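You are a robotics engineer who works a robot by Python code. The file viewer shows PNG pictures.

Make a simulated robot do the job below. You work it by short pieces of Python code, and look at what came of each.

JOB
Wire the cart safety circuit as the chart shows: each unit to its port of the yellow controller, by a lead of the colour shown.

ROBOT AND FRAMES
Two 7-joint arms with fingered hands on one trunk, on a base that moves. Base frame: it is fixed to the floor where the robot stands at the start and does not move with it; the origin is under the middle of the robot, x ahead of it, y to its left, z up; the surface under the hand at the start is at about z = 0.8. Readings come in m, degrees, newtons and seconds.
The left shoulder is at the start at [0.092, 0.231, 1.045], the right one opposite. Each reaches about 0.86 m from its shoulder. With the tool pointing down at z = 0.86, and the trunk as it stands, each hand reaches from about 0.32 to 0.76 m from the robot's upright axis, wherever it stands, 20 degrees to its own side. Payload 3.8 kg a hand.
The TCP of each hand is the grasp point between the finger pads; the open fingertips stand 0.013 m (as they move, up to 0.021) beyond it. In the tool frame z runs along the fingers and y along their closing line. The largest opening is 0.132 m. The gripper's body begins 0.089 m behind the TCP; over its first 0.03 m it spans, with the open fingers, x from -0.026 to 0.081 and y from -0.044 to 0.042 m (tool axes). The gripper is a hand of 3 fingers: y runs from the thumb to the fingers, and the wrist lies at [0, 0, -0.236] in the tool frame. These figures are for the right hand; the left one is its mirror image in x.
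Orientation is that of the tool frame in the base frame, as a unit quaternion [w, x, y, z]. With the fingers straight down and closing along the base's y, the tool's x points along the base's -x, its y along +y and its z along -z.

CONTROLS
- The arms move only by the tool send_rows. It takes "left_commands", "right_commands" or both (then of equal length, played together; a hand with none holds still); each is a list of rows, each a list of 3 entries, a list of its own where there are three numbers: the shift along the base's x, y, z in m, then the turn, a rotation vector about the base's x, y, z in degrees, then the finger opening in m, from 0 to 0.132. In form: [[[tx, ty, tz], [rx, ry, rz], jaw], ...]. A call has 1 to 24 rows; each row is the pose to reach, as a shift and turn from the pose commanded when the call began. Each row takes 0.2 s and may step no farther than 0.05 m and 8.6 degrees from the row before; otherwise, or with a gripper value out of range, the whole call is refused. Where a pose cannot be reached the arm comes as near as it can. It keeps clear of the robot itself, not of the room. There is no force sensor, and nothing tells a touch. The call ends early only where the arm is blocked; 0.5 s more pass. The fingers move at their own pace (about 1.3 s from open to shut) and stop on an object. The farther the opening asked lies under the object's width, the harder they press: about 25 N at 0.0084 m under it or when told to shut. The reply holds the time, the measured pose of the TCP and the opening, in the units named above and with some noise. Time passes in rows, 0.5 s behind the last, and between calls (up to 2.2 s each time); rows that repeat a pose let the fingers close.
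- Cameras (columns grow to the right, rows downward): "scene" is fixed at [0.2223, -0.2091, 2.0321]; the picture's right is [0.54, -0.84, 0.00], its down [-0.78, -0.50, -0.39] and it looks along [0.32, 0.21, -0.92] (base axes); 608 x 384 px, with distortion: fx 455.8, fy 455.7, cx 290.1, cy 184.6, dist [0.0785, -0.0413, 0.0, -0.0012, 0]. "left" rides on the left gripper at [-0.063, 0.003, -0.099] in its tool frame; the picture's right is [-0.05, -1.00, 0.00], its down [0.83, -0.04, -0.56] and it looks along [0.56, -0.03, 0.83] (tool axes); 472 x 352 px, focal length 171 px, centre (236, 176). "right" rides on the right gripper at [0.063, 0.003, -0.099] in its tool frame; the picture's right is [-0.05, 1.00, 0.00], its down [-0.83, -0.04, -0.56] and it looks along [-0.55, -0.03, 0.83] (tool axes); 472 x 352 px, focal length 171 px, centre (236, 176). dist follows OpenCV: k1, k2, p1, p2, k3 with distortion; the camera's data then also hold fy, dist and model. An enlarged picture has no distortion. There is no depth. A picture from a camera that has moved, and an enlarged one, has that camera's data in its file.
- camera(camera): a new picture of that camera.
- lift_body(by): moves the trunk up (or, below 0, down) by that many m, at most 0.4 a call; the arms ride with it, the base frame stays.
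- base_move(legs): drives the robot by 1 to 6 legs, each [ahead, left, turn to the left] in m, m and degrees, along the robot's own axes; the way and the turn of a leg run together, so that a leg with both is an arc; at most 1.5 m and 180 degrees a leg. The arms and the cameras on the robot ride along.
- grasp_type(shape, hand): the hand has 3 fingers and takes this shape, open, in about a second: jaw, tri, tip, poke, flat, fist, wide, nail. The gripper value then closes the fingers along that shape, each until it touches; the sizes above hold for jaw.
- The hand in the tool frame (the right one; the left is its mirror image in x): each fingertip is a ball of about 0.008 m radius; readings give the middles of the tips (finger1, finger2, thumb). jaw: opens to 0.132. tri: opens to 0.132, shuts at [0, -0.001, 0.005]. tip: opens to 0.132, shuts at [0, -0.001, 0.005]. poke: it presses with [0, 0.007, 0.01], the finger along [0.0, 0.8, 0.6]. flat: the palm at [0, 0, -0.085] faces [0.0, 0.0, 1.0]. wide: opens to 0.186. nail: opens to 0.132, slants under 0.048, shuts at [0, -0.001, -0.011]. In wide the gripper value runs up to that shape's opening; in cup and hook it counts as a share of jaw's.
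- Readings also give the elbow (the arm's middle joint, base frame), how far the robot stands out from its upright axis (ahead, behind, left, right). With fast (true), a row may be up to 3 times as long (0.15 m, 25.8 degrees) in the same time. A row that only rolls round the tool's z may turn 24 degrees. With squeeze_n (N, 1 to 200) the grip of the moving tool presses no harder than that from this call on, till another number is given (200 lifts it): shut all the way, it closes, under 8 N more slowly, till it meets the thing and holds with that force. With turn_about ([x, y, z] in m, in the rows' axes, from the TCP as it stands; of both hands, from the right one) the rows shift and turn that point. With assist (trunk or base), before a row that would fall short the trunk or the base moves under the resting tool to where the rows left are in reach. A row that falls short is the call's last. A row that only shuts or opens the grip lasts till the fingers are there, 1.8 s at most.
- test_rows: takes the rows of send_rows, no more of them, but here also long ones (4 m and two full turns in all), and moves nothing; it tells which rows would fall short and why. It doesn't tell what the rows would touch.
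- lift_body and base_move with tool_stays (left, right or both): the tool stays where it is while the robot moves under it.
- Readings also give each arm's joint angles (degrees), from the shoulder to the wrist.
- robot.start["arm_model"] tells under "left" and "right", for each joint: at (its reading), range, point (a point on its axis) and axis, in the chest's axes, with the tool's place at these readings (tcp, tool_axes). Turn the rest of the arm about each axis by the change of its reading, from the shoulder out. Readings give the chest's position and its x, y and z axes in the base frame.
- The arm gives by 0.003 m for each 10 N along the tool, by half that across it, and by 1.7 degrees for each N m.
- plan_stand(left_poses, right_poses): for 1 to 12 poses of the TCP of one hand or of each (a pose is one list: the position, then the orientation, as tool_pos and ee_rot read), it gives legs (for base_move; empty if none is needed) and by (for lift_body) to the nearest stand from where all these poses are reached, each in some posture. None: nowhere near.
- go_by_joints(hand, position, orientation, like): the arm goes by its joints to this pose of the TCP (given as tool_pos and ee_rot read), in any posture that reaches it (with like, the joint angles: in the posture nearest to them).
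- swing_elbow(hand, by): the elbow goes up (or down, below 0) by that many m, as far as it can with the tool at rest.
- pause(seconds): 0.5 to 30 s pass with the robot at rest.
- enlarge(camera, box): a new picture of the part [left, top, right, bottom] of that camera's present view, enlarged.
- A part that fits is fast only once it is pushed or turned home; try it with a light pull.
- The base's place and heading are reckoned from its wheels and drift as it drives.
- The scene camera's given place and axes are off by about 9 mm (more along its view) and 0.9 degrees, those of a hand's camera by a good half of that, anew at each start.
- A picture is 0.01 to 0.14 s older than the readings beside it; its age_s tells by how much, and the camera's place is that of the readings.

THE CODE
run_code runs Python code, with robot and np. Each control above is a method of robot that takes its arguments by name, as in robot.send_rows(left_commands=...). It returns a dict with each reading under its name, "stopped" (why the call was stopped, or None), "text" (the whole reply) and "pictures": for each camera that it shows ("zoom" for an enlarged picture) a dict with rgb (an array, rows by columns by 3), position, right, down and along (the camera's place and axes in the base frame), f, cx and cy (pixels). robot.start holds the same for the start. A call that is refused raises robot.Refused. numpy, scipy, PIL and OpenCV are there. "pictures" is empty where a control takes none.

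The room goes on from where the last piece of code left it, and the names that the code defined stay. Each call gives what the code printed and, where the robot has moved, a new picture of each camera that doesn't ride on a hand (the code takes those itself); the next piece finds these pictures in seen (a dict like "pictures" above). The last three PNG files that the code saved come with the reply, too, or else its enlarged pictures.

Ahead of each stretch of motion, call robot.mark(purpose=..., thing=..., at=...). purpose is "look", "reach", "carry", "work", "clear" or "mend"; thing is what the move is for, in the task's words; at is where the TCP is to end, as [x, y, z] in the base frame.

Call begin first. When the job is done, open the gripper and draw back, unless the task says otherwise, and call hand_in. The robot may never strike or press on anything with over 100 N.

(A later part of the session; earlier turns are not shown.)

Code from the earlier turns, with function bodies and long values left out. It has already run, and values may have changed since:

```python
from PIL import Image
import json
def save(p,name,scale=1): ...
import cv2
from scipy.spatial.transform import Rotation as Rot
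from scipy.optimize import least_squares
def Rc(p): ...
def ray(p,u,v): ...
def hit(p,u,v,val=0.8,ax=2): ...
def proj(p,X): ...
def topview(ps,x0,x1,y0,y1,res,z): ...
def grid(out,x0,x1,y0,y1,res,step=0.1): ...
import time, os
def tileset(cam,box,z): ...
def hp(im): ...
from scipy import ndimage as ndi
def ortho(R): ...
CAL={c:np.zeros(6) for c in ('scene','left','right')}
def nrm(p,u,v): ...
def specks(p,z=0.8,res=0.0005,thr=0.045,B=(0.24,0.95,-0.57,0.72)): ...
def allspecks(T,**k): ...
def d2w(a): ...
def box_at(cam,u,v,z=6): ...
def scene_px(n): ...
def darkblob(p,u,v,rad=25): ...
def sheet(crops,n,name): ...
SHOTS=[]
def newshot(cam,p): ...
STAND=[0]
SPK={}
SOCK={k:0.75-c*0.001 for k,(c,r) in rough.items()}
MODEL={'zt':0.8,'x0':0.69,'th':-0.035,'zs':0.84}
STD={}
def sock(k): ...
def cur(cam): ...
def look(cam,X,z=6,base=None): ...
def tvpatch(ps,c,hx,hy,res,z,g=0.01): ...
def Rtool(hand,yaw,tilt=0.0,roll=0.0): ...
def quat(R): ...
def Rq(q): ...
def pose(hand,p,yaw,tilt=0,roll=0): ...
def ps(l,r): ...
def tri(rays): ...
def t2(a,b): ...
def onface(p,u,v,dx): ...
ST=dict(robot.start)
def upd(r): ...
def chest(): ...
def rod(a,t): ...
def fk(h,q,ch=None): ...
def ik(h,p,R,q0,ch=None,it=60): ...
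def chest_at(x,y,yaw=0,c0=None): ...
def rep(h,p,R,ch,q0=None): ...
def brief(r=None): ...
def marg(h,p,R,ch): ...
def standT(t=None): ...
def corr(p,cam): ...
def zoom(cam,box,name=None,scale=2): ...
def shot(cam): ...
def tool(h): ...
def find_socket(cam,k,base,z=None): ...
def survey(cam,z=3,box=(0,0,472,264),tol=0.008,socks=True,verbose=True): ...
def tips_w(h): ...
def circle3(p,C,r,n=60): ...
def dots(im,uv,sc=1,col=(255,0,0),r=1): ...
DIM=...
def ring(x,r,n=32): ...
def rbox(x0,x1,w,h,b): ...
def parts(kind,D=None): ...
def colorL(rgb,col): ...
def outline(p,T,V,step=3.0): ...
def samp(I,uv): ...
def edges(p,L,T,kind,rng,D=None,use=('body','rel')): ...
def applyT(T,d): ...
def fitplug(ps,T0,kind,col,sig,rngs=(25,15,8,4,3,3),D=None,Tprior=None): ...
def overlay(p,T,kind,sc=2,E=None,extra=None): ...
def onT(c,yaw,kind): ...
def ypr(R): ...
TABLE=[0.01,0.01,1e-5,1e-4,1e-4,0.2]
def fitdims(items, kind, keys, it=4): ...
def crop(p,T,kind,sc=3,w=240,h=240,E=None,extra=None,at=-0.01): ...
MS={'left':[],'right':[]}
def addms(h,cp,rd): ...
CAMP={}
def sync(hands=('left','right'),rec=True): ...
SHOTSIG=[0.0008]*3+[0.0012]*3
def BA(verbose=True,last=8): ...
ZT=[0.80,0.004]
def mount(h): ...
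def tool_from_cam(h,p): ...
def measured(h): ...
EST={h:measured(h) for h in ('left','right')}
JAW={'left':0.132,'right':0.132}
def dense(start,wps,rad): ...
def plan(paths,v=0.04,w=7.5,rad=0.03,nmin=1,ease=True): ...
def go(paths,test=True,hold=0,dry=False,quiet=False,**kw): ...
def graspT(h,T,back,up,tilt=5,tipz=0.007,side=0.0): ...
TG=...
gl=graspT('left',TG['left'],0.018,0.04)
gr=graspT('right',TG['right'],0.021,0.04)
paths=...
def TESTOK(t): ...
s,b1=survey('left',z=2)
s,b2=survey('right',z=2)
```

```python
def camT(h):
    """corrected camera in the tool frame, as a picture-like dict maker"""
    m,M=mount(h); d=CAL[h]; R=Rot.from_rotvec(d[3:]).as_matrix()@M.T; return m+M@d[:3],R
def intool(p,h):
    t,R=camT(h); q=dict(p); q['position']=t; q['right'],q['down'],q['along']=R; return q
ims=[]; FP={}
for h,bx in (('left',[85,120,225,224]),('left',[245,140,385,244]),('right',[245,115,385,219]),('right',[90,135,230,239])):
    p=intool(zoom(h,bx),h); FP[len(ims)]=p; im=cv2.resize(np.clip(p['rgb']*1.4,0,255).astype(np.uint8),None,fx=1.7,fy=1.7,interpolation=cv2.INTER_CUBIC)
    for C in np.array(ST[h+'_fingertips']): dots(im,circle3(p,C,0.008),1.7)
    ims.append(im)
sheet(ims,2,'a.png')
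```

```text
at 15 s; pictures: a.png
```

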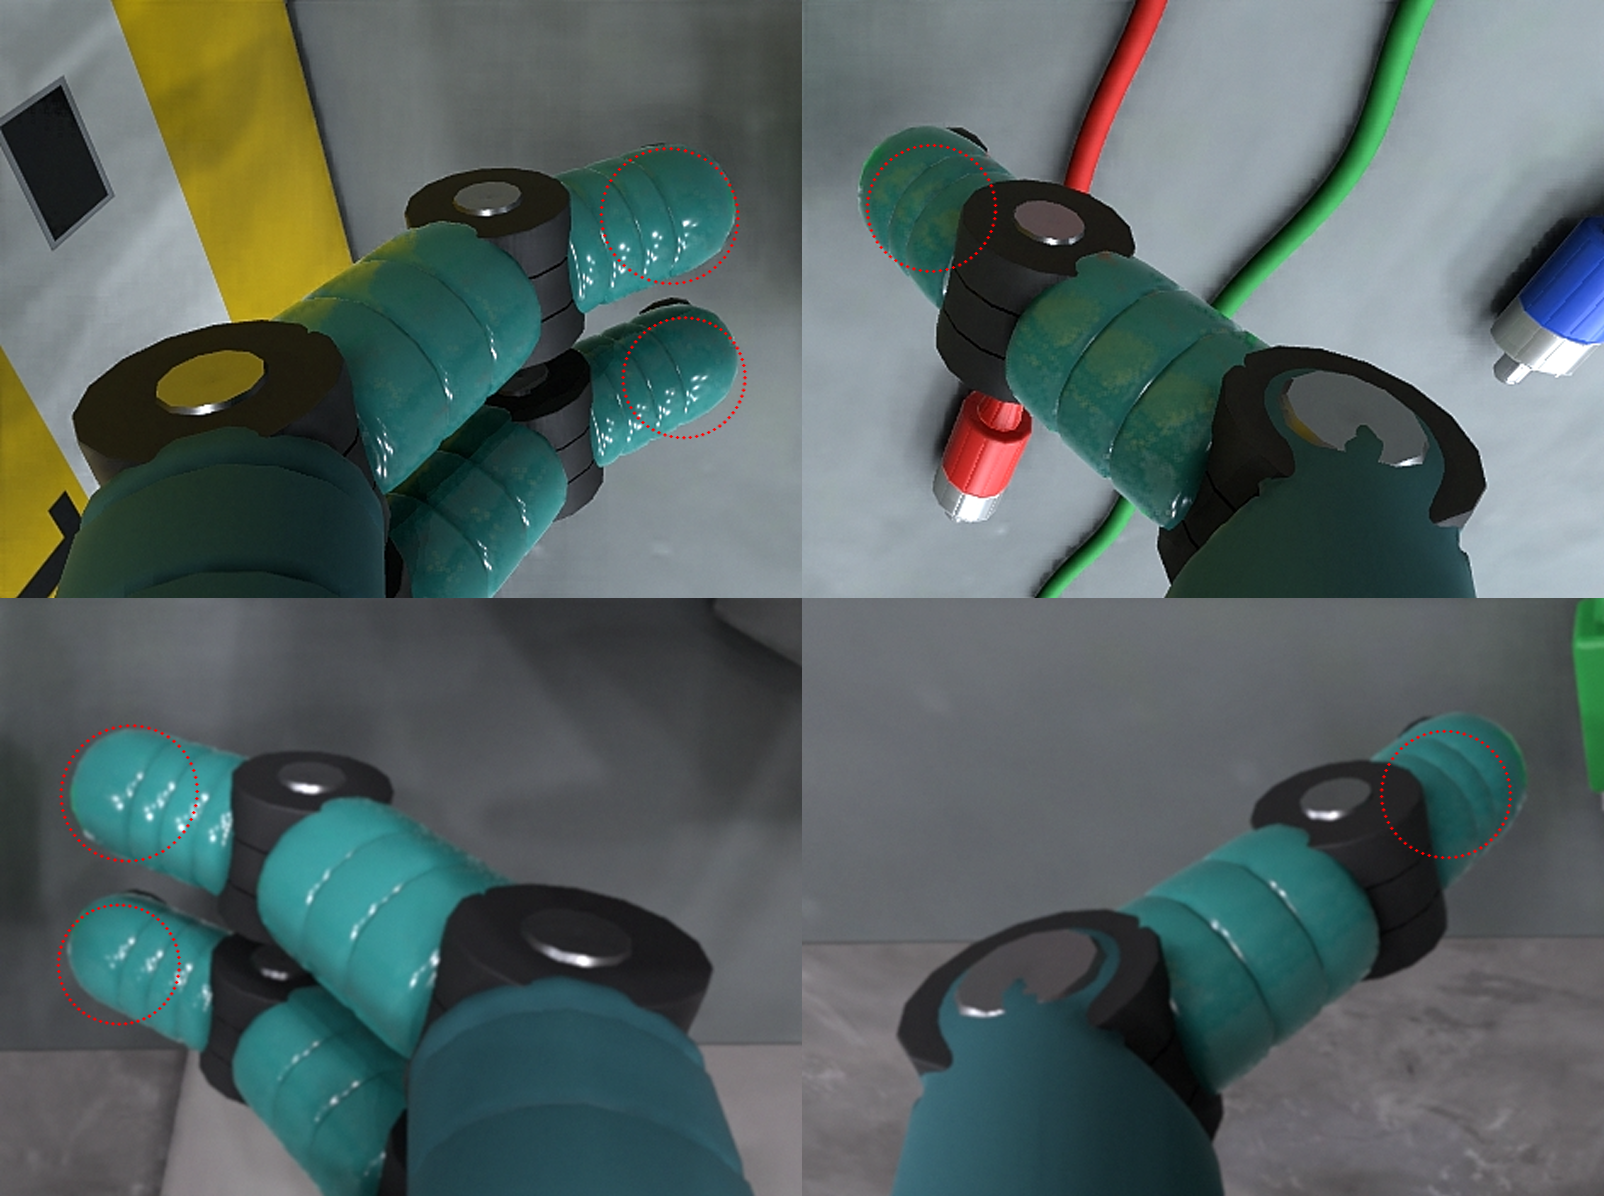

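```python
for i,pts_,xs in ((0,((487,198),(210,380)),(-0.0215,-0.023)),(1,((247,220),(553,415)),(-0.0095,-0.011)),(2,((312,177),(577,339)),(0.0215,0.023)),(3,((533,198),(228,370)),(0.0095,0.011))):
    print(i,[hit(FP[i],u/1.7,v/1.7,x,0) for (u,v),x in zip(pts_,xs)])
print('disc radius',np.linalg.norm(hit(FP[0],406/1.7,208/1.7,-0.0208,0)-hit(FP[0],570/1.7,198/1.7,-0.0208,0))/2,np.linalg.norm(hit(FP[0],73/1.7,410/1.7,-0.0222,0)-hit(FP[0],342/1.7,370/1.7,-0.0222,0))/2)
print('disc axial length',hit(FP[0],570/1.7,200/1.7,-0.0208,0),hit(FP[0],584/1.7,325/1.7,hit(FP[0],570/1.7,200/1.7,-0.0208,0)[2],2))
def pic_tool(h,p):
    """tool pose in the world that goes with the (noisy) pose of this picture"""
    return tool_from_cam(h,p.get('raw',p))
def rel(A,T): return (A[1].T@(T[0]-A[0]),A[1].T@T[1])
def comp(A,T): return (A[0]+A[1]@T[0],A[1]@T[1])
ims=[]
for h in ('left','right'):
    p=look(h,TG[h][0]-TG[h][1][:,0]*0.014,4); T0=(np.r_[TG[h][0][:2],MODEL['zt']+DIM['rj']['H']/2],TG[h][1])
    T,i=fitplug([p],T0,'rj','G',TABLE,rngs=(40,25,15,8,4,3)); print(h,T[0],ypr(T[1]),i['n'],i['med'])
    T2,i2=fitplug([p],T,'rj','G',[0.01,0.01,0.01,1e-4,1e-4,0.2],rngs=(4,3)); print('  free height',T2[0],i2['med'],i2['sd'][:3])
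    TG[h]=T; ims.append(overlay(p,T,'rj',2)); print('  tool',pic_tool(h,p)[0],measured(h)[0])
sheet(ims,2,'a.png')
```

```text
0 [array([-0.0215,  0.0382, -0.0103]), array([-0.023 ,  0.0474, -0.043 ])]
1 [array([-0.0095, -0.0332, -0.0115]), array([-0.011 , -0.0513, -0.0408])]
2 [array([ 0.0215,  0.0381, -0.0102]), array([ 0.023 ,  0.0464, -0.0433])]
3 [array([ 0.0095, -0.0321, -0.0111]), array([ 0.011, -0.05 , -0.04 ])]
disc radius 0.0078569693789781 0.008477848003759008
disc axial length [-0.0208  0.0304 -0.0085] [-0.0052  0.0306 -0.0085]
left [0.6102 0.2544 0.8055] [90.8014 -0.      0.    ] 130 0.1902466636312168
  free height [0.6102 0.2539 0.806 ] 0.15036431675887227 [0.0003 0.0001 0.0004]
  tool [0.6101 0.2338 0.8453] [0.6101 0.2334 0.8449]
right [ 0.6188 -0.5377  0.8055] [-89.0193  -0.      -0.    ] 129 0.359199625546256
  free height [ 0.6188 -0.5366  0.807 ] 0.16852427711042164 [0.0003 0.0001 0.0004]
  tool [ 0.6202 -0.5154  0.8461] [ 0.6209 -0.5152  0.8449]
at 15 s; pictures: a.png
```

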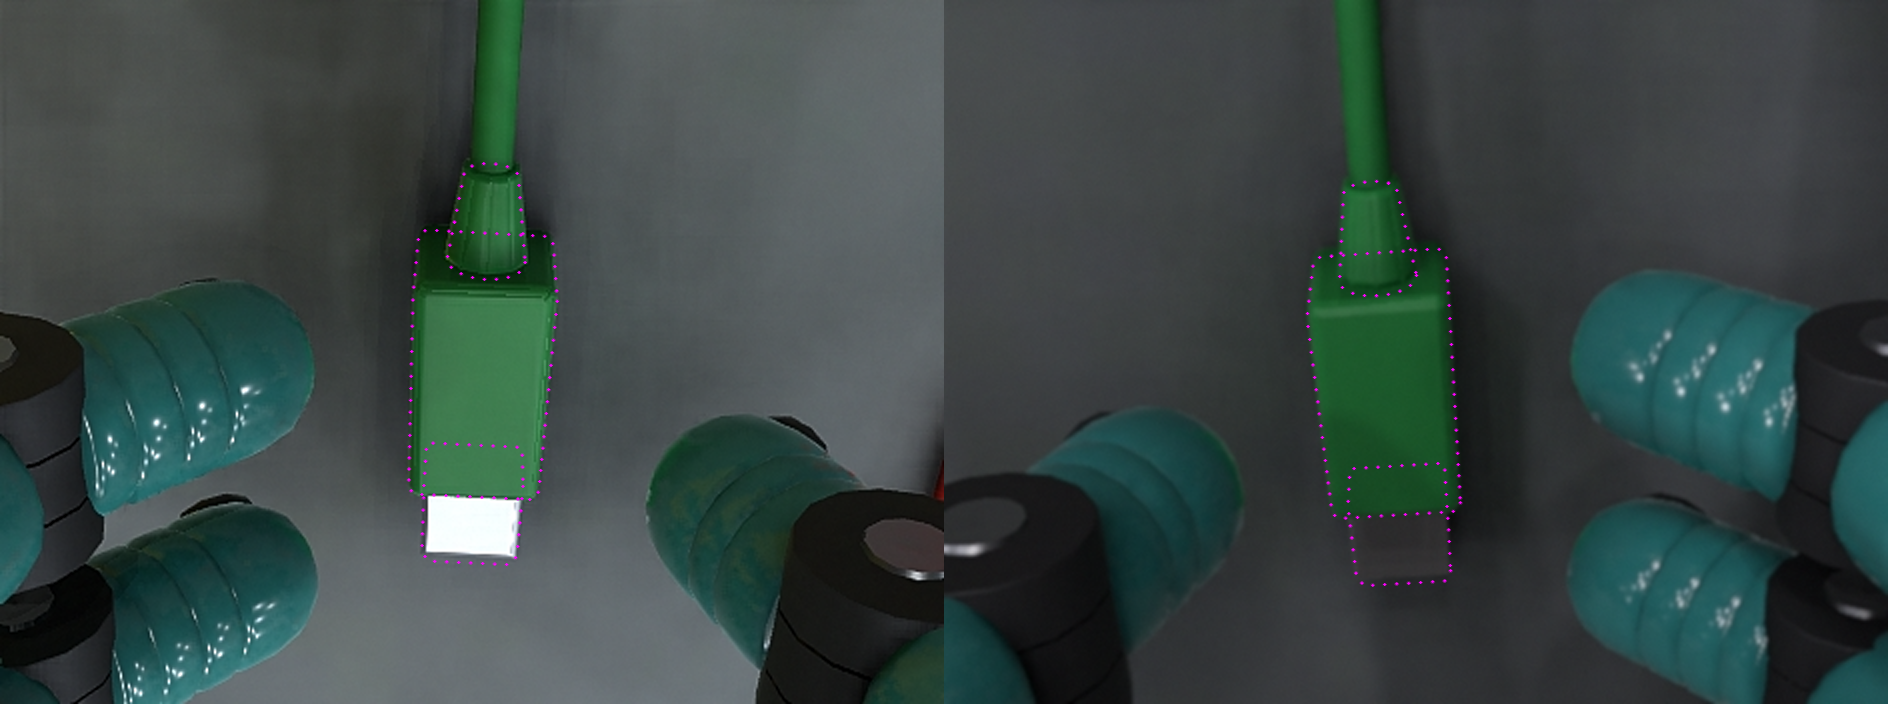

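```python
def graspT(h,T,back,up,tilt=5,tipz=0.0055,side=0.0,roll=0.0,dyaw=0.0):
    yaw=ypr(T[1])[0]; R=Rtool(h,yaw+dyaw,tilt,roll); ax=np.array([np.cos(np.radians(yaw)),np.sin(np.radians(yaw)),0])
    c=T[0]-ax*back+np.array([-ax[1],ax[0],0])*side; c[2]=MODEL['zt']+up
    return c-R[:,2]*tipz,R
G={}
for h,back in (('left',0.018),('right',0.0205)):
    p=look(h,TG[h][0]-TG[h][1][:,0]*0.014,4); T,i=fitplug([p],TG[h],'rj','G',[0.01,0.01,0.002,1e-4,1e-4,0.2],rngs=(6,4,3))
    EST[h]=pic_tool(h,p); g=graspT(h,T,back,0.0105); g[0][2]+=T[0][2]-(MODEL['zt']+DIM['rj']['H']/2); G[h]=g; TG[h]=T; print(h,g[0],g[0]-EST[h][0])
robot.mark(purpose='reach',thing='both plugs of the green lead',at=G['left'][0].tolist())
r=go({h:[(G[h][0],G[h][1],0.028)] for h in G},v=0.012,nmin=5)
ims=[];PRE={}
for h in G:
    p=look(h,TG[h][0]-TG[h][1][:,0]*0.014,4); T,i=fitplug([p],TG[h],'rj','G',[0.01,0.01,0.005,1e-4,1e-4,0.2],rngs=(25,15,8,4,3))
    A=pic_tool(h,p); Tt=rel(A,T); PRE[h]=Tt; print(h,'plug in tool',Tt[0],'world',T[0],ypr(T[1]),i['med'],'tips over plug axis',(A[0]+np.array(ST[h+'_fingertips'])@A[1].T)[:,2]-T[0][2]); ims.append(overlay(p,T,'rj',2))
sheet(ims,2,'a.png')
```

```text
left [0.6105 0.2355 0.8148] [ 0.0004  0.0016 -0.0305]
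right [ 0.6185 -0.5156  0.8157] [-0.0017 -0.0002 -0.0305]
5 rows; test: every row is in reach
left fingertips at the last pose, as now bent (base frame): [[0.634, 0.225, 0.808], [0.633, 0.248, 0.81], [0.587, 0.236, 0.809]]
right fingertips at the last pose, as now bent (base frame): [[0.645, -0.501, 0.807], [0.646, -0.525, 0.809], [0.599, -0.514, 0.81]]
left at [0.6106 0.2363 0.8153] err mm [0.1 0.9 0.5] deg [-0.01 -0.25 -0.35] open 0.0288 [[-0.0117, 0.0222, 0.0053], [0.0121, 0.0224, 0.006], [-0.0002, -0.0238, 0.0043]]
right at [ 0.6226 -0.5145  0.8159] err mm [4.2 1.2 0.2] deg [ 0.2  -0.4   0.24] open 0.0274 [[0.0115, 0.0225, 0.0049], [-0.0127, 0.0226, 0.0067], [-0.0001, -0.023, 0.0048]]
left plug in tool [0.0169 0.0004 0.0119] world [0.6115 0.2545 0.8048] [90.7238  0.      0.    ] 0.13715465031269866 tips over plug axis [0.0041 0.0055 0.0059]
right plug in tool [-0.0204 -0.0031  0.0117] world [ 0.62   -0.5364  0.8069] [-89.2386   0.       0.    ] 0.35419231953416375 tips over plug axis [0.0043 0.0045 0.005 ]
at 16 s; pictures: scene, a.png
```

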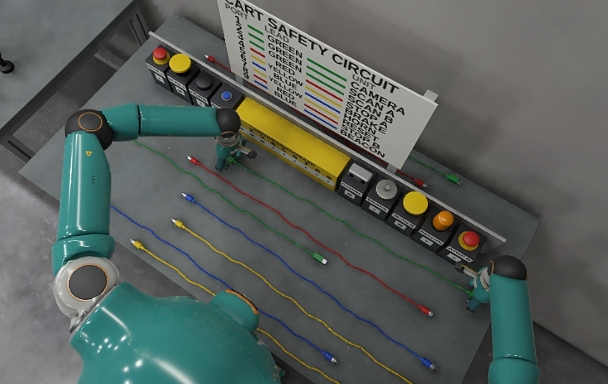

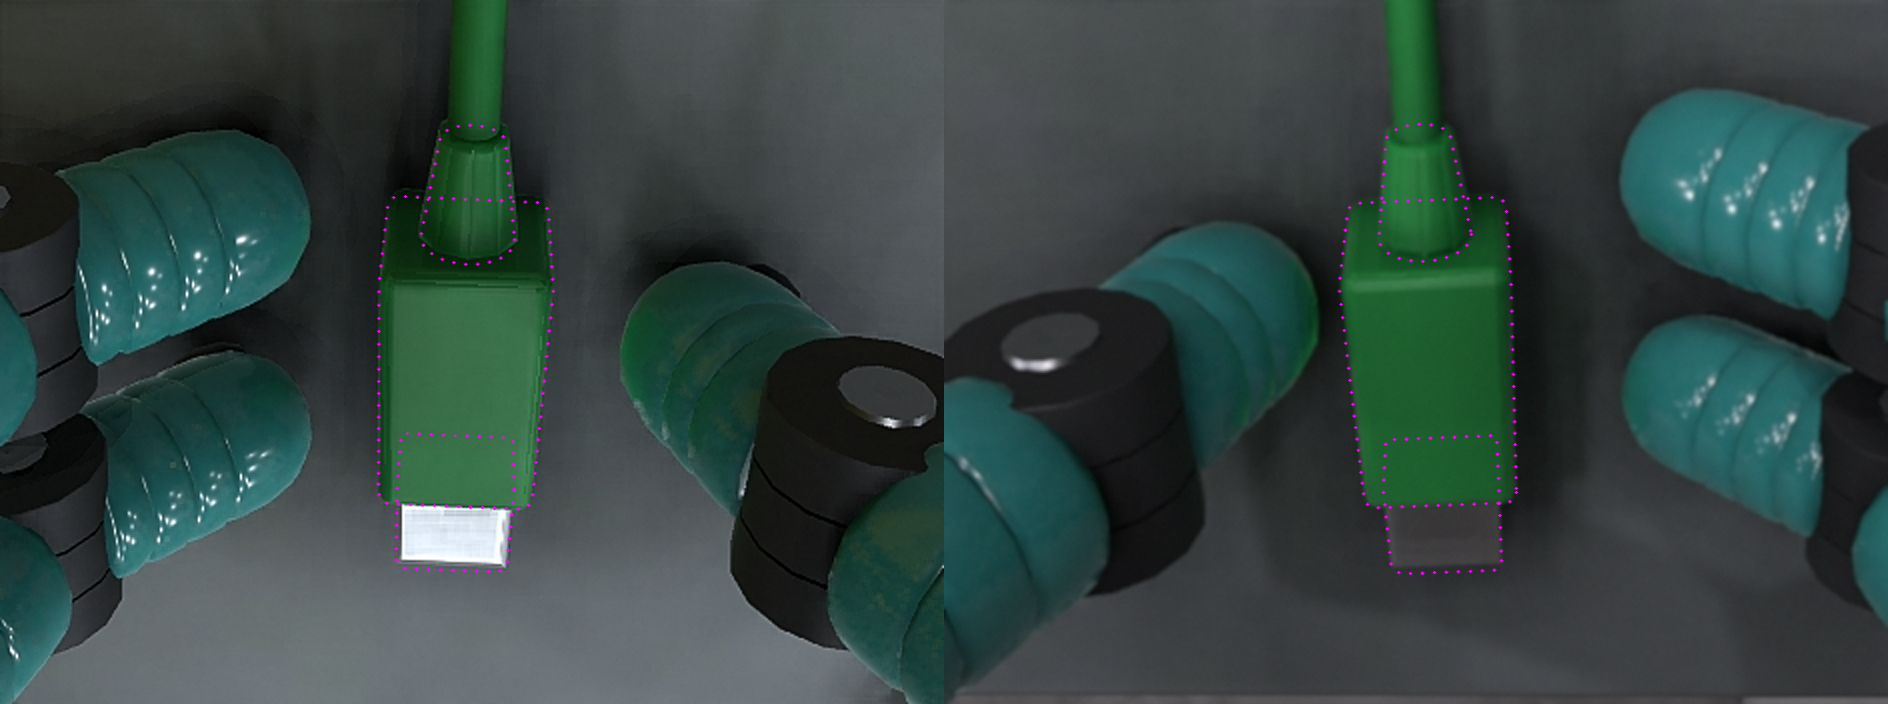

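```python
def rows_rel(d,n=1):
    Rz,_=standT(); return [[(Rz.T@np.array(x[0],float)).tolist(),(Rz.T@np.array(x[1],float)).tolist(),float(x[2])] for x in d]
def send(seq,**kw):
    """seq: hand -> list of (shift, rotvec deg, jaw) in the world frame"""
    r=upd(robot.send_rows(**{h+'_commands':rows_rel(s) for h,s in seq.items()},**kw)); sync()
    for h,s in seq.items():
        EST[h]=(EST[h][0]+np.array(s[-1][0]),Rot.from_rotvec(np.radians(s[-1][1])).as_matrix()@EST[h][1]); JAW[h]=s[-1][2]
    for h in seq:
        m=measured(h); print(h,'at',m[0],'err mm',np.round((m[0]-EST[h][0])*1e3,1),'deg',np.round(np.degrees(Rot.from_matrix(m[1]@EST[h][1].T).as_rotvec()),2),'open',ST[h+'_opening'],ST[h+'_fingertips'])
    if r['stopped']: print('STOPPED',r['stopped'])
    return r
Z3=np.zeros(3)
dl=np.array([0.0005,-0.0003,-0.0015]); dr=np.array([-0.0025,0,-0.0012])
r=send({'left':[(dl,Z3,0.028),(dl,Z3,0.022),(dl,Z3,0.0),(dl,Z3,0.0)],'right':[(dr,Z3,0.028),(dr,Z3,0.022),(dr,Z3,0.0),(dr,Z3,0.0)]})
INH={}
def inhand(h,kind,col,T0=None,sig=None,z=6,rngs=(25,15,8,4,3)):
    T0=T0 or INH[h]; base=intool(CAMP[h],h); uv=proj(base,T0[0]-T0[1][:,0]*0.011)[0]
    p=intool(zoom(h,box_at(h,*uv,z)),h)
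    T,i=fitplug([p],T0,kind,col,sig or [0.004,0.004,0.002,0.1 if kind=='rj' else 1e-4,0.1,0.2],rngs=rngs); return T,i,p
def plug_angles(h,T):
    R0=Rtool(h,0,5); return ypr(R0@T[1]),R0@T[0]
ims=[]
for h in G:
    T,i,p=inhand(h,'rj','G',PRE[h],z=4.5); INH[h]=T; print(h,T[0],plug_angles(h,T),i['n'],i['med'],i['sd']); ims.append(overlay(p,T,'rj',2,i['E'][0]))
sheet(ims,2,'a.png')
```

```text
left at [0.6119 0.2358 0.8136] err mm [0.9 0.6 0.3] deg [-0.06 -0.26 -0.27] open 0.019 [[-0.012, 0.0136, 0.0029], [0.0119, 0.0138, 0.0037], [-0.0001, -0.012, 0.0012]]
right at [ 0.6197 -0.5135  0.813 ] err mm [ 3.7  2.1 -1.5] deg [ 0.07 -0.2   0.23] open 0.0183 [[0.0125, 0.0135, 0.0029], [-0.0123, 0.0141, 0.0048], [-0.0005, -0.0106, 0.0009]]
left [0.0164 0.0006 0.0079] (array([2.3888, 4.18  , 3.0571]), array([ 0.017 , -0.0006, -0.0065])) 124 0.4872346206410795 [0.0003 0.0001 0.0003 0.0143 0.0336 0.0061]
right [-0.0269 -0.0007  0.0141] (array([-6.5934, 14.5746, -5.1692]), array([ 0.0281, -0.0007, -0.0117])) 112 0.9198227068877707 [0.0007 0.0001 0.0006 0.0138 0.0326 0.0056]
at 18 s; pictures: scene, a.png
```

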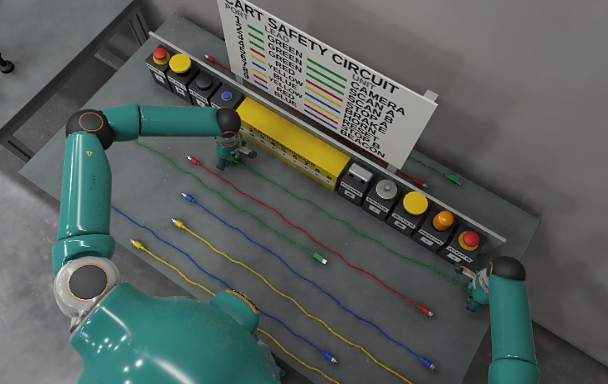

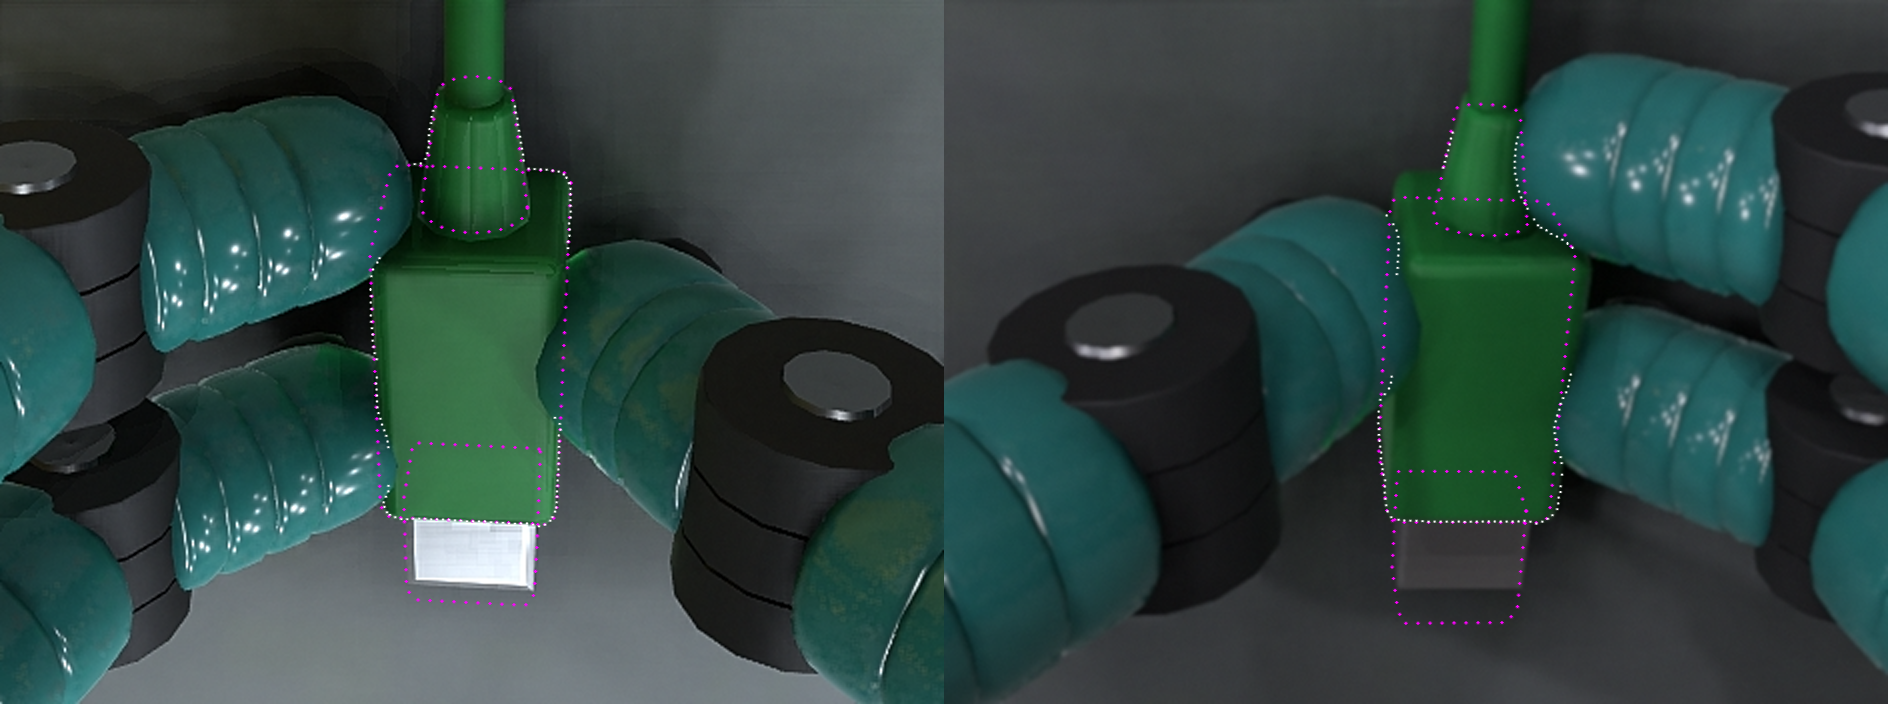

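```python
def tealmask(rgb):
    im=cv2.GaussianBlur(rgb.astype(np.float32),(0,0),1.0); r,g,b=im[...,0],im[...,1],im[...,2]
    m=((g-r)>0.22*(g+10))&((b-r)>0.5*(g-r))&((b-r)<1.45*(g-r))
    m=ndi.binary_opening(m,iterations=2); lab,n=ndi.label(m); sz=ndi.sum(m,lab,range(1,n+1)); keep=np.r_[False,np.array(sz)>250]
    return keep[lab]
_edges=edges
def edges(p,L,T,kind,rng,D=None,use=('body','rel')):
    E=_edges(p,L,T,kind,rng,D,use)
    if 'tealdist' not in p: p['tealdist']=ndi.distance_transform_edt(~tealmask(p['rgb']))
    if len(E)==0: return [np.zeros((0,3)),np.zeros((0,2)),np.zeros((0,2)),np.zeros(0)]
    ok=samp(p['tealdist'],E[2])>4.5
    c=T[1].T@(p['position']-T[0])
    if c[0]>-0.005 and kind=='rj':
        hull=outline(p,T,parts(kind)['nose'])[2]; ok&=np.array([cv2.pointPolygonTest(hull,(float(u),float(v)),True)<-2 for u,v in E[2]])
    return [e[ok] for e in E]
ims=[]
for h in G:
    T0=(PRE[h][0]+[0,-PRE[h][0][1],-0.005],PRE[h][1])
    T,i,p=inhand(h,'rj','G',T0,sig=[0.004,0.004,0.004,0.1,0.1,0.2],z=6,rngs=(25,15,8,5,4,3)); INH[h]=T; print(h,T[0],plug_angles(h,T),i['n'],i['med'],i['sd']); ims.append(overlay(p,T,'rj',2,i['E'][0]))
    print('  tips in plug frame',(np.array(ST[h+'_fingertips'])-T[0])@T[1])
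sheet(ims,2,'a.png')
```

```text
left [0.0161 0.0008 0.0075] (array([1.9748, 4.4963, 2.7711]), array([ 0.0167, -0.0008, -0.0061])) 116 0.1538786359025675 [0.0002 0.0001 0.0002 0.0097 0.0239 0.004 ]
  tips in plug frame [[-0.0286 -0.0116  0.005 ]
 [-0.0047 -0.0127  0.0044]
 [-0.0158  0.0136  0.0055]]
right [-0.0207  0.      0.0081] (array([-6.9434,  5.007 , -4.0267]), array([ 0.0213,  0.    , -0.0062])) 101 0.4036241205793789 [0.0003 0.     0.0002 0.0083 0.0416 0.0039]
  tips in plug frame [[-0.0346  0.0089  0.0059]
 [-0.01    0.0126  0.0043]
 [-0.0188 -0.0135  0.0061]]
at 18 s; pictures: a.png
```

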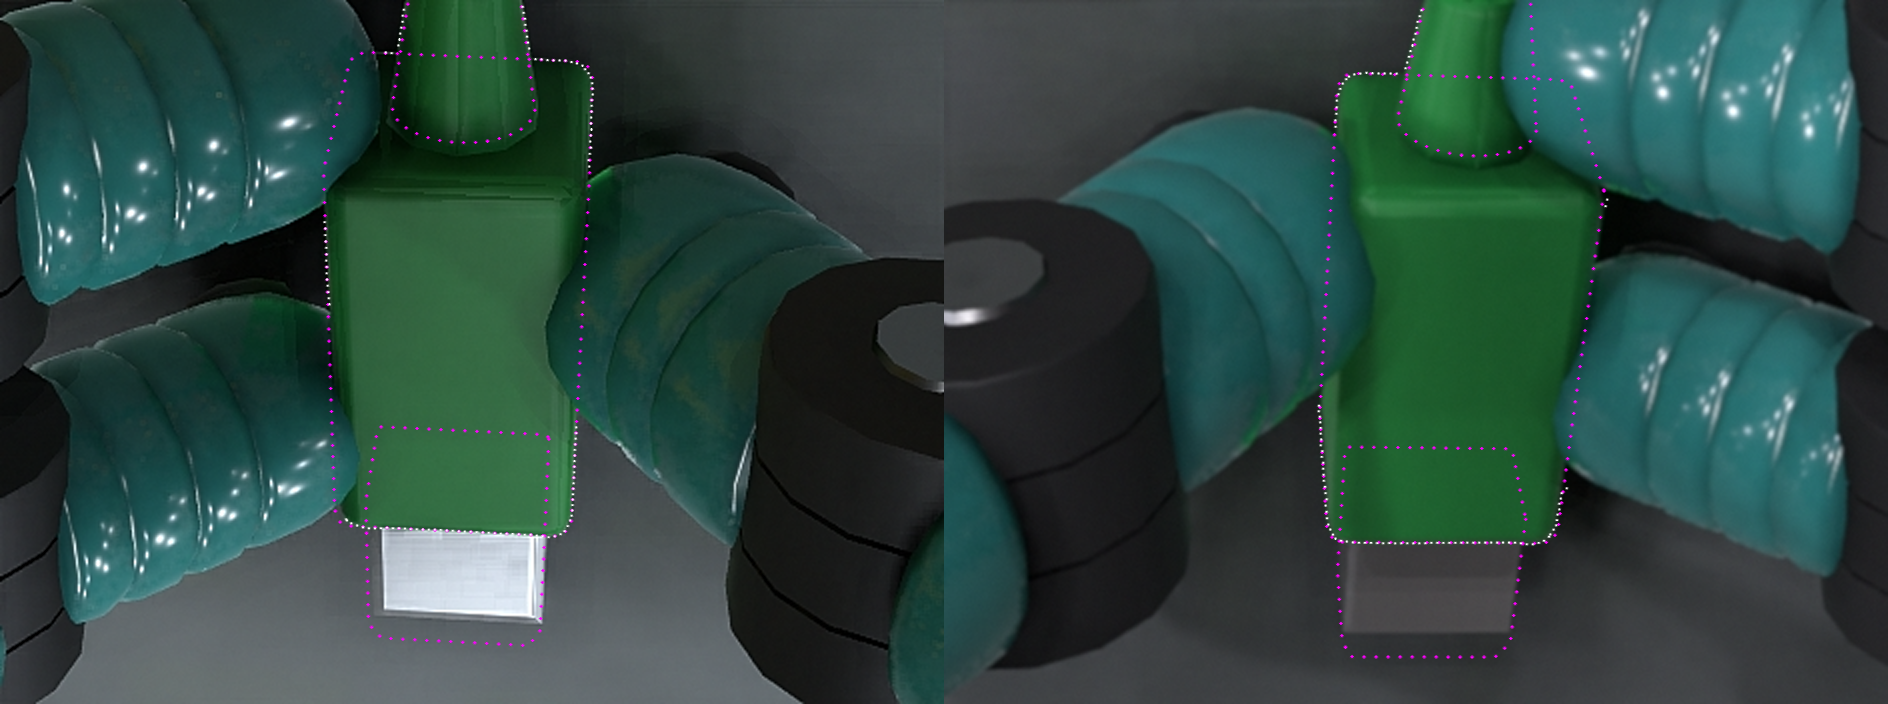

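```python
import glob
fs=sorted(glob.glob('**/*_zoom.png',recursive=True)); print(len(fs),fs[-8:])
for f in fs[-8:]:
    im=Image.open(f); print(f,im.size,im.info)
```

```text
245 ['pics/291_zoom.png', 'pics/293_zoom.png', 'pics/299_zoom.png', 'pics/301_zoom.png', 'pics/306_zoom.png', 'pics/307_zoom.png', 'pics/309_zoom.png', 'pics/310_zoom.png']
pics/291_zoom.png (472, 352) {}
pics/293_zoom.png (472, 352) {}
pics/299_zoom.png (472, 352) {}
pics/301_zoom.png (472, 352) {}
pics/306_zoom.png (472, 352) {}
pics/307_zoom.png (472, 352) {}
pics/309_zoom.png (472, 352) {}
pics/310_zoom.png (472, 352) {}
at 18 s; pictures: none, as the robot has not moved
```

```python
al=sorted(os.listdir('pics')); print(al[-24:]); print(os.listdir('.'))
```

```text
['298_left.json', '298_left.png', '299_zoom.json', '299_zoom.png', '300_right.json', '300_right.png', '301_zoom.json', '301_zoom.png', '302_scene.json', '302_scene.png', '304_left.json', '304_left.png', '305_right.json', '305_right.png', '306_zoom.json', '306_zoom.png', '307_zoom.json', '307_zoom.png', '308_scene.json', '308_scene.png', '309_zoom.json', '309_zoom.png', '310_zoom.json', '310_zoom.png']
['now.json', '.link', '.new', 'a.png', '.mark', 'c.png', '.shown', 'printed.txt', 'pics', 'b.png']
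at 18 s; pictures: none, as the robot has not moved
```

```python
def load(n):
    j=json.load(open('pics/%s.json'%n)); p={k:(np.array(v) if isinstance(v,list) else v) for k,v in j.items()}
    p['rgb']=np.array(Image.open('pics/%s.png'%n).convert('RGB')); p['cx']-=0.5; p['cy']-=0.5; p['stand']=STAND[0]; return p
print(json.load(open('pics/299_zoom.json')))
def rectify(p,T,z,x0=-0.042,x1=0.02,hy=0.012,res=0.00005,gain=1.5):
    xs=np.arange(x0,x1,res); ys=np.arange(hy,-hy,-res); X,Y=np.meshgrid(xs,ys)
    P=np.stack([X.ravel(),Y.ravel(),np.full(X.size,z)],1)@T[1].T+T[0]; uv=proj(p,P).reshape(X.shape+(2,)).astype(np.float32)
    im=np.clip(cv2.remap(p['rgb'],uv[...,0],uv[...,1],cv2.INTER_CUBIC)*gain,0,255).astype(np.uint8)
    for x in range(int(np.ceil(x0*1000)),int(x1*1000)):
        c=int(round((x/1000-x0)/res)); cv2.line(im,(c,0),(c,14 if x%5==0 else 6),(255,255,0),1)
        if x%5==0: cv2.putText(im,str(x),(c-10,28),0,0.45,(255,255,0),1)
    for y in range(-int(hy*1000)+1,int(hy*1000)):
        r=int(round((hy-y/1000)/res)); cv2.line(im,(im.shape[1]-(14 if y%5==0 else 6),r),(im.shape[1],r),(255,255,0),1)
    return im
CALP=[]; ims=[]
for h,n in (('left','299_zoom'),('right','301_zoom')):
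    p=intool(load(n),h); T,i=fitplug([p],PRE[h],'rj','G',[0.004,0.004,0.004,1e-4,1e-4,0.2],rngs=(6,4,3)); print(T[0],i['med']); CALP.append((p,T))
    T2,i2=fitplug([p],T,'rj','G',[0.004,0.004,0.004,0.1,0.1,0.2],rngs=(4,3)); print('  free',T2[0],ypr(T[1].T@T2[1]),i2['med'], 'cam in plug',T[1].T@(p['position']-T[0]))
    ims.append(rectify(p,T,0.004,x0=-0.012,hy=0.01,gain=1.0 if h=='left' else 2.2)); ims.append(rectify(p,T,0.00725,x0=-0.042,x1=-0.01,hy=0.01))
ims=[cv2.resize(i,(640,400)) for i in ims]
sheet(ims,2,'a.png')
```

```text
{'position': [0.6141, 0.1653, 0.9083], 'right': [-0.9982, -0.0591, -0.0102], 'down': [-0.0525, 0.778, 0.6261], 'along': [-0.0291, 0.6255, -0.7796], 'f': 684.8, 'cx': 240.0, 'cy': 188.0, 'age_s': 0.043}
[0.017  0.0003 0.0118] 0.13773549191402962
  free [0.0167 0.0003 0.011 ] [0.0032 4.0269 0.0241] 0.27516668618261475 cam in plug [-0.0949 -0.0014  0.1031]
[-0.0205 -0.0031  0.0116] 0.3419058113088316
  free [-0.0205 -0.003   0.0112] [0.1958 2.8727 0.6545] 0.3341618159640285 cam in plug [-0.0926  0.0054  0.1067]
at 18 s; pictures: a.png
```

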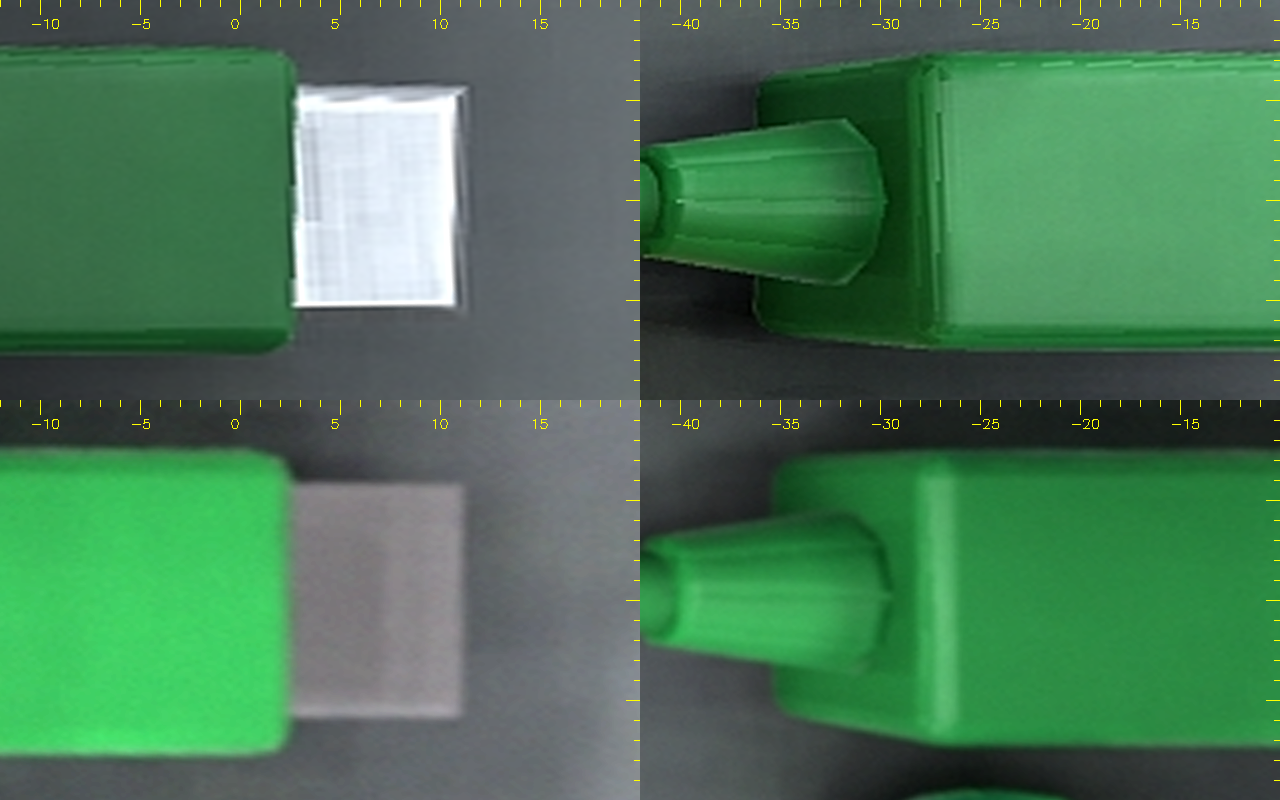

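```python
DIM['rj'].update(L=0.0274,nw=0.0115,nl=0.0133)
def parts(kind,D=None):
    D=D or DIM[kind]; L=D['L']; rel=np.vstack([ring(-L,0.0045),ring(-L-0.0098,0.0028)])
    if kind=='rj':
        nose=np.vstack([rbox(0,0.0114,D['nw'],D['nh'],0.0003),rbox(0,D['nl'],D['nw']-0.002,0.004,0.0003)])
        return {'body':rbox(-L,0,D['W'],D['H'],0.0011),'rel':rel,'nose':nose}
    r=D['W']/2; pr_=D['pw']/2
    return {'body':np.vstack([ring(-L,r-0.0008),ring(-L+0.0008,r),ring(-D['ml']-0.0004,r),ring(-D['ml'],r-0.0003)]),'rel':rel,
      'metal':np.vstack([ring(-D['ml'],r-0.0001),ring(-0.0005,r-0.0001),ring(0,r-0.0006)]),
      'nose':np.vstack([ring(0,pr_)]+[ring(D['pl']-pr_+pr_*np.sin(a),pr_*np.cos(a)) for a in np.linspace(0,np.pi/2,7)])}
def gedges(p,T,kind,rng,names):
    pa_=parts(kind); ol={k:outline(p,T,V) for k,V in pa_.items()}; out=[]
    if 'lg' not in p: p['lg']=np.log(cv2.GaussianBlur(p['rgb'].astype(np.float32),(0,0),0.8)+25)
    if 'tealdist' not in p: p['tealdist']=ndi.distance_transform_edt(~tealmask(p['rgb']))
    for k in names:
        if k not in ol: continue
        P,N,_=ol[k]; uv=proj(p,P@T[1].T+T[0]); keep=np.ones(len(P),bool)
        for o in ('body','metal'):
            if o in ol and o!=k: keep&=np.array([cv2.pointPolygonTest(ol[o][2],(float(u),float(v)),True)<-(3+rng) for u,v in uv])
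        h,w=p['rgb'].shape[:2]; keep&=(uv[:,0]>3)&(uv[:,0]<w-4)&(uv[:,1]>3)&(uv[:,1]<h-4)&(samp(p['tealdist'],uv)>5+rng)
        P,N,uv=P[keep],N[keep],uv[keep]
        if not len(P): continue
        s=np.arange(-rng-1,rng+1.01,0.25); Q=uv[:,None]+N[:,None]*s[None,:,None]
        prof=np.stack([samp(p['lg'][...,c],Q) for c in range(3)],2); g=np.linalg.norm(prof[:,8:]-prof[:,:-8],axis=2); sm=s[4:-4]
        g=ndi.uniform_filter1d(g,3,axis=0,mode='nearest')
        pk=np.zeros_like(g,bool); pk[:,1:-1]=(g[:,1:-1]>=g[:,:-2])&(g[:,1:-1]>=g[:,2:])&(g[:,1:-1]>0.06)
        sc=np.where(pk,np.sqrt(np.minimum(g,0.35))*np.exp(-0.5*((sm-0.5)/(0.9*rng))**2),0); j=sc.argmax(1); ok=sc.max(1)>0
        out.append((P[ok],N[ok],(uv+N*sm[j][:,None])[ok],np.full(ok.sum(),0.8)))
    return out
def fitplug(ps,T0,kind,col,sig,rngs=(25,15,8,4,3,3),metal=(),loose=None):
    Ls=[colorL(p['rgb'],col) for p in ps]; d=np.zeros(6); sig=np.array(sig,float)
    for it,rng in enumerate(rngs):
        T=applyT(T0,d); E=[edges(p,L,T,kind,rng) for p,L in zip(ps,Ls)]; sc=max(0.7,rng/4); sg=sig.copy()
        if metal and rng>8: sg[3:5]=np.minimum(sg[3:5],0.01)
        if metal and rng<=8: E=[[np.concatenate(x) for x in zip(e,*gedges(p,T,kind,rng,metal))] for p,e in zip(ps,E)]
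        def f(d,raw=False):
            T=applyT(T0,d); r=np.concatenate([((proj(p,e[0]@T[1].T+T[0])-e[2])*e[1]).sum(1)*(1 if raw else e[3]) for p,e in zip(ps,E)])
            if raw: return r
            return np.r_[np.sign(r)*sc*np.sqrt(np.log1p((r/sc)**2))/1.2,d/sg]
        r=least_squares(f,d,x_scale=np.r_[[1e-3]*3,[0.05]*3]); d=r.x
    res=f(d,True); sd=np.sqrt(np.diag(np.linalg.inv(r.jac.T@r.jac)))
    return applyT(T0,d),dict(n=len(res),med=float(np.median(np.abs(res))),d=d,sd=sd,E=E)
def inhand(h,kind,col,T0=None,sig=None,z=5.2,rngs=(25,15,8,8,5,4,3)):
    T0=T0 or INH[h]; base=intool(CAMP[h],h); uv=proj(base,T0[0]-T0[1][:,0]*0.0135)[0]
    p=intool(zoom(h,box_at(h,*uv,z)),h)
    T,i=fitplug([p],T0,kind,col,sig or [0.004,0.004,0.004,0.1 if kind=='rj' else 1e-4,0.1,0.2],rngs=rngs,metal=('nose','metal')); return T,i,p
ims=[]
for (p,T),h in zip(CALP,G):
    T,i=fitplug([p],T,'rj','G',[0.004,0.004,0.004,1e-4,1e-4,0.2],rngs=(6,4,3),metal=('nose',))
    T2,i2=fitplug([p],T,'rj','G',[0.004,0.004,0.004,0.1,0.1,0.2],rngs=(8,5,4,3),metal=('nose',)); print(T[0],'free',T2[0],ypr(T[1].T@T2[1]),i['med'],i2['med'],i2['sd']); ims.append(overlay(p,T2,'rj',2,i2['E'][0]))
for h in G:
    T0=(PRE[h][0]+[0,-PRE[h][0][1],-0.004],PRE[h][1])
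    T,i,p=inhand(h,'rj','G',T0); INH[h]=T; print(h,T[0],plug_angles(h,T),i['n'],i['med'],i['sd']); ims.append(overlay(p,T,'rj',2,i['E'][0]))
    print('  tips in plug frame',(np.array(ST[h+'_fingertips'])-T[0])@T[1])
sheet(ims,2,'a.png')
```

```text
[0.017  0.0003 0.012 ] free [0.0171 0.0003 0.0122] [ 0.0528 -1.3574  0.2093] 0.1902317640532253 0.1491205094429642 [0.0002 0.0001 0.0002 0.0072 0.008  0.0025]
[-0.0206 -0.0032  0.0117] free [-0.0206 -0.0031  0.0117] [ 0.0897 -0.1773  0.6526] 0.35923896294229873 0.2748579210335834 [0.0002 0.0001 0.0002 0.0075 0.0079 0.0023]
left [0.0162 0.0007 0.0085] (array([ 2.3074, -1.595 ,  2.6721]), array([ 0.0169, -0.0007, -0.0071])) 147 0.40657985399326296 [0.0003 0.0001 0.0003 0.0072 0.0058 0.0022]
  tips in plug frame [[-0.0292 -0.0117  0.0029]
 [-0.0054 -0.0127  0.0049]
 [-0.0166  0.0136  0.0048]]
right [-0.0203  0.0001  0.0082] (array([-6.7446,  0.0221, -4.3189]), array([ 0.0209,  0.0001, -0.0064])) 137 0.3954578456004641 [0.0002 0.     0.0002 0.0078 0.0062 0.0025]
  tips in plug frame [[-0.0345  0.0092  0.0031]
 [-0.0098  0.0127  0.0037]
 [-0.0189 -0.0134  0.0046]]
at 18 s; pictures: a.png
```

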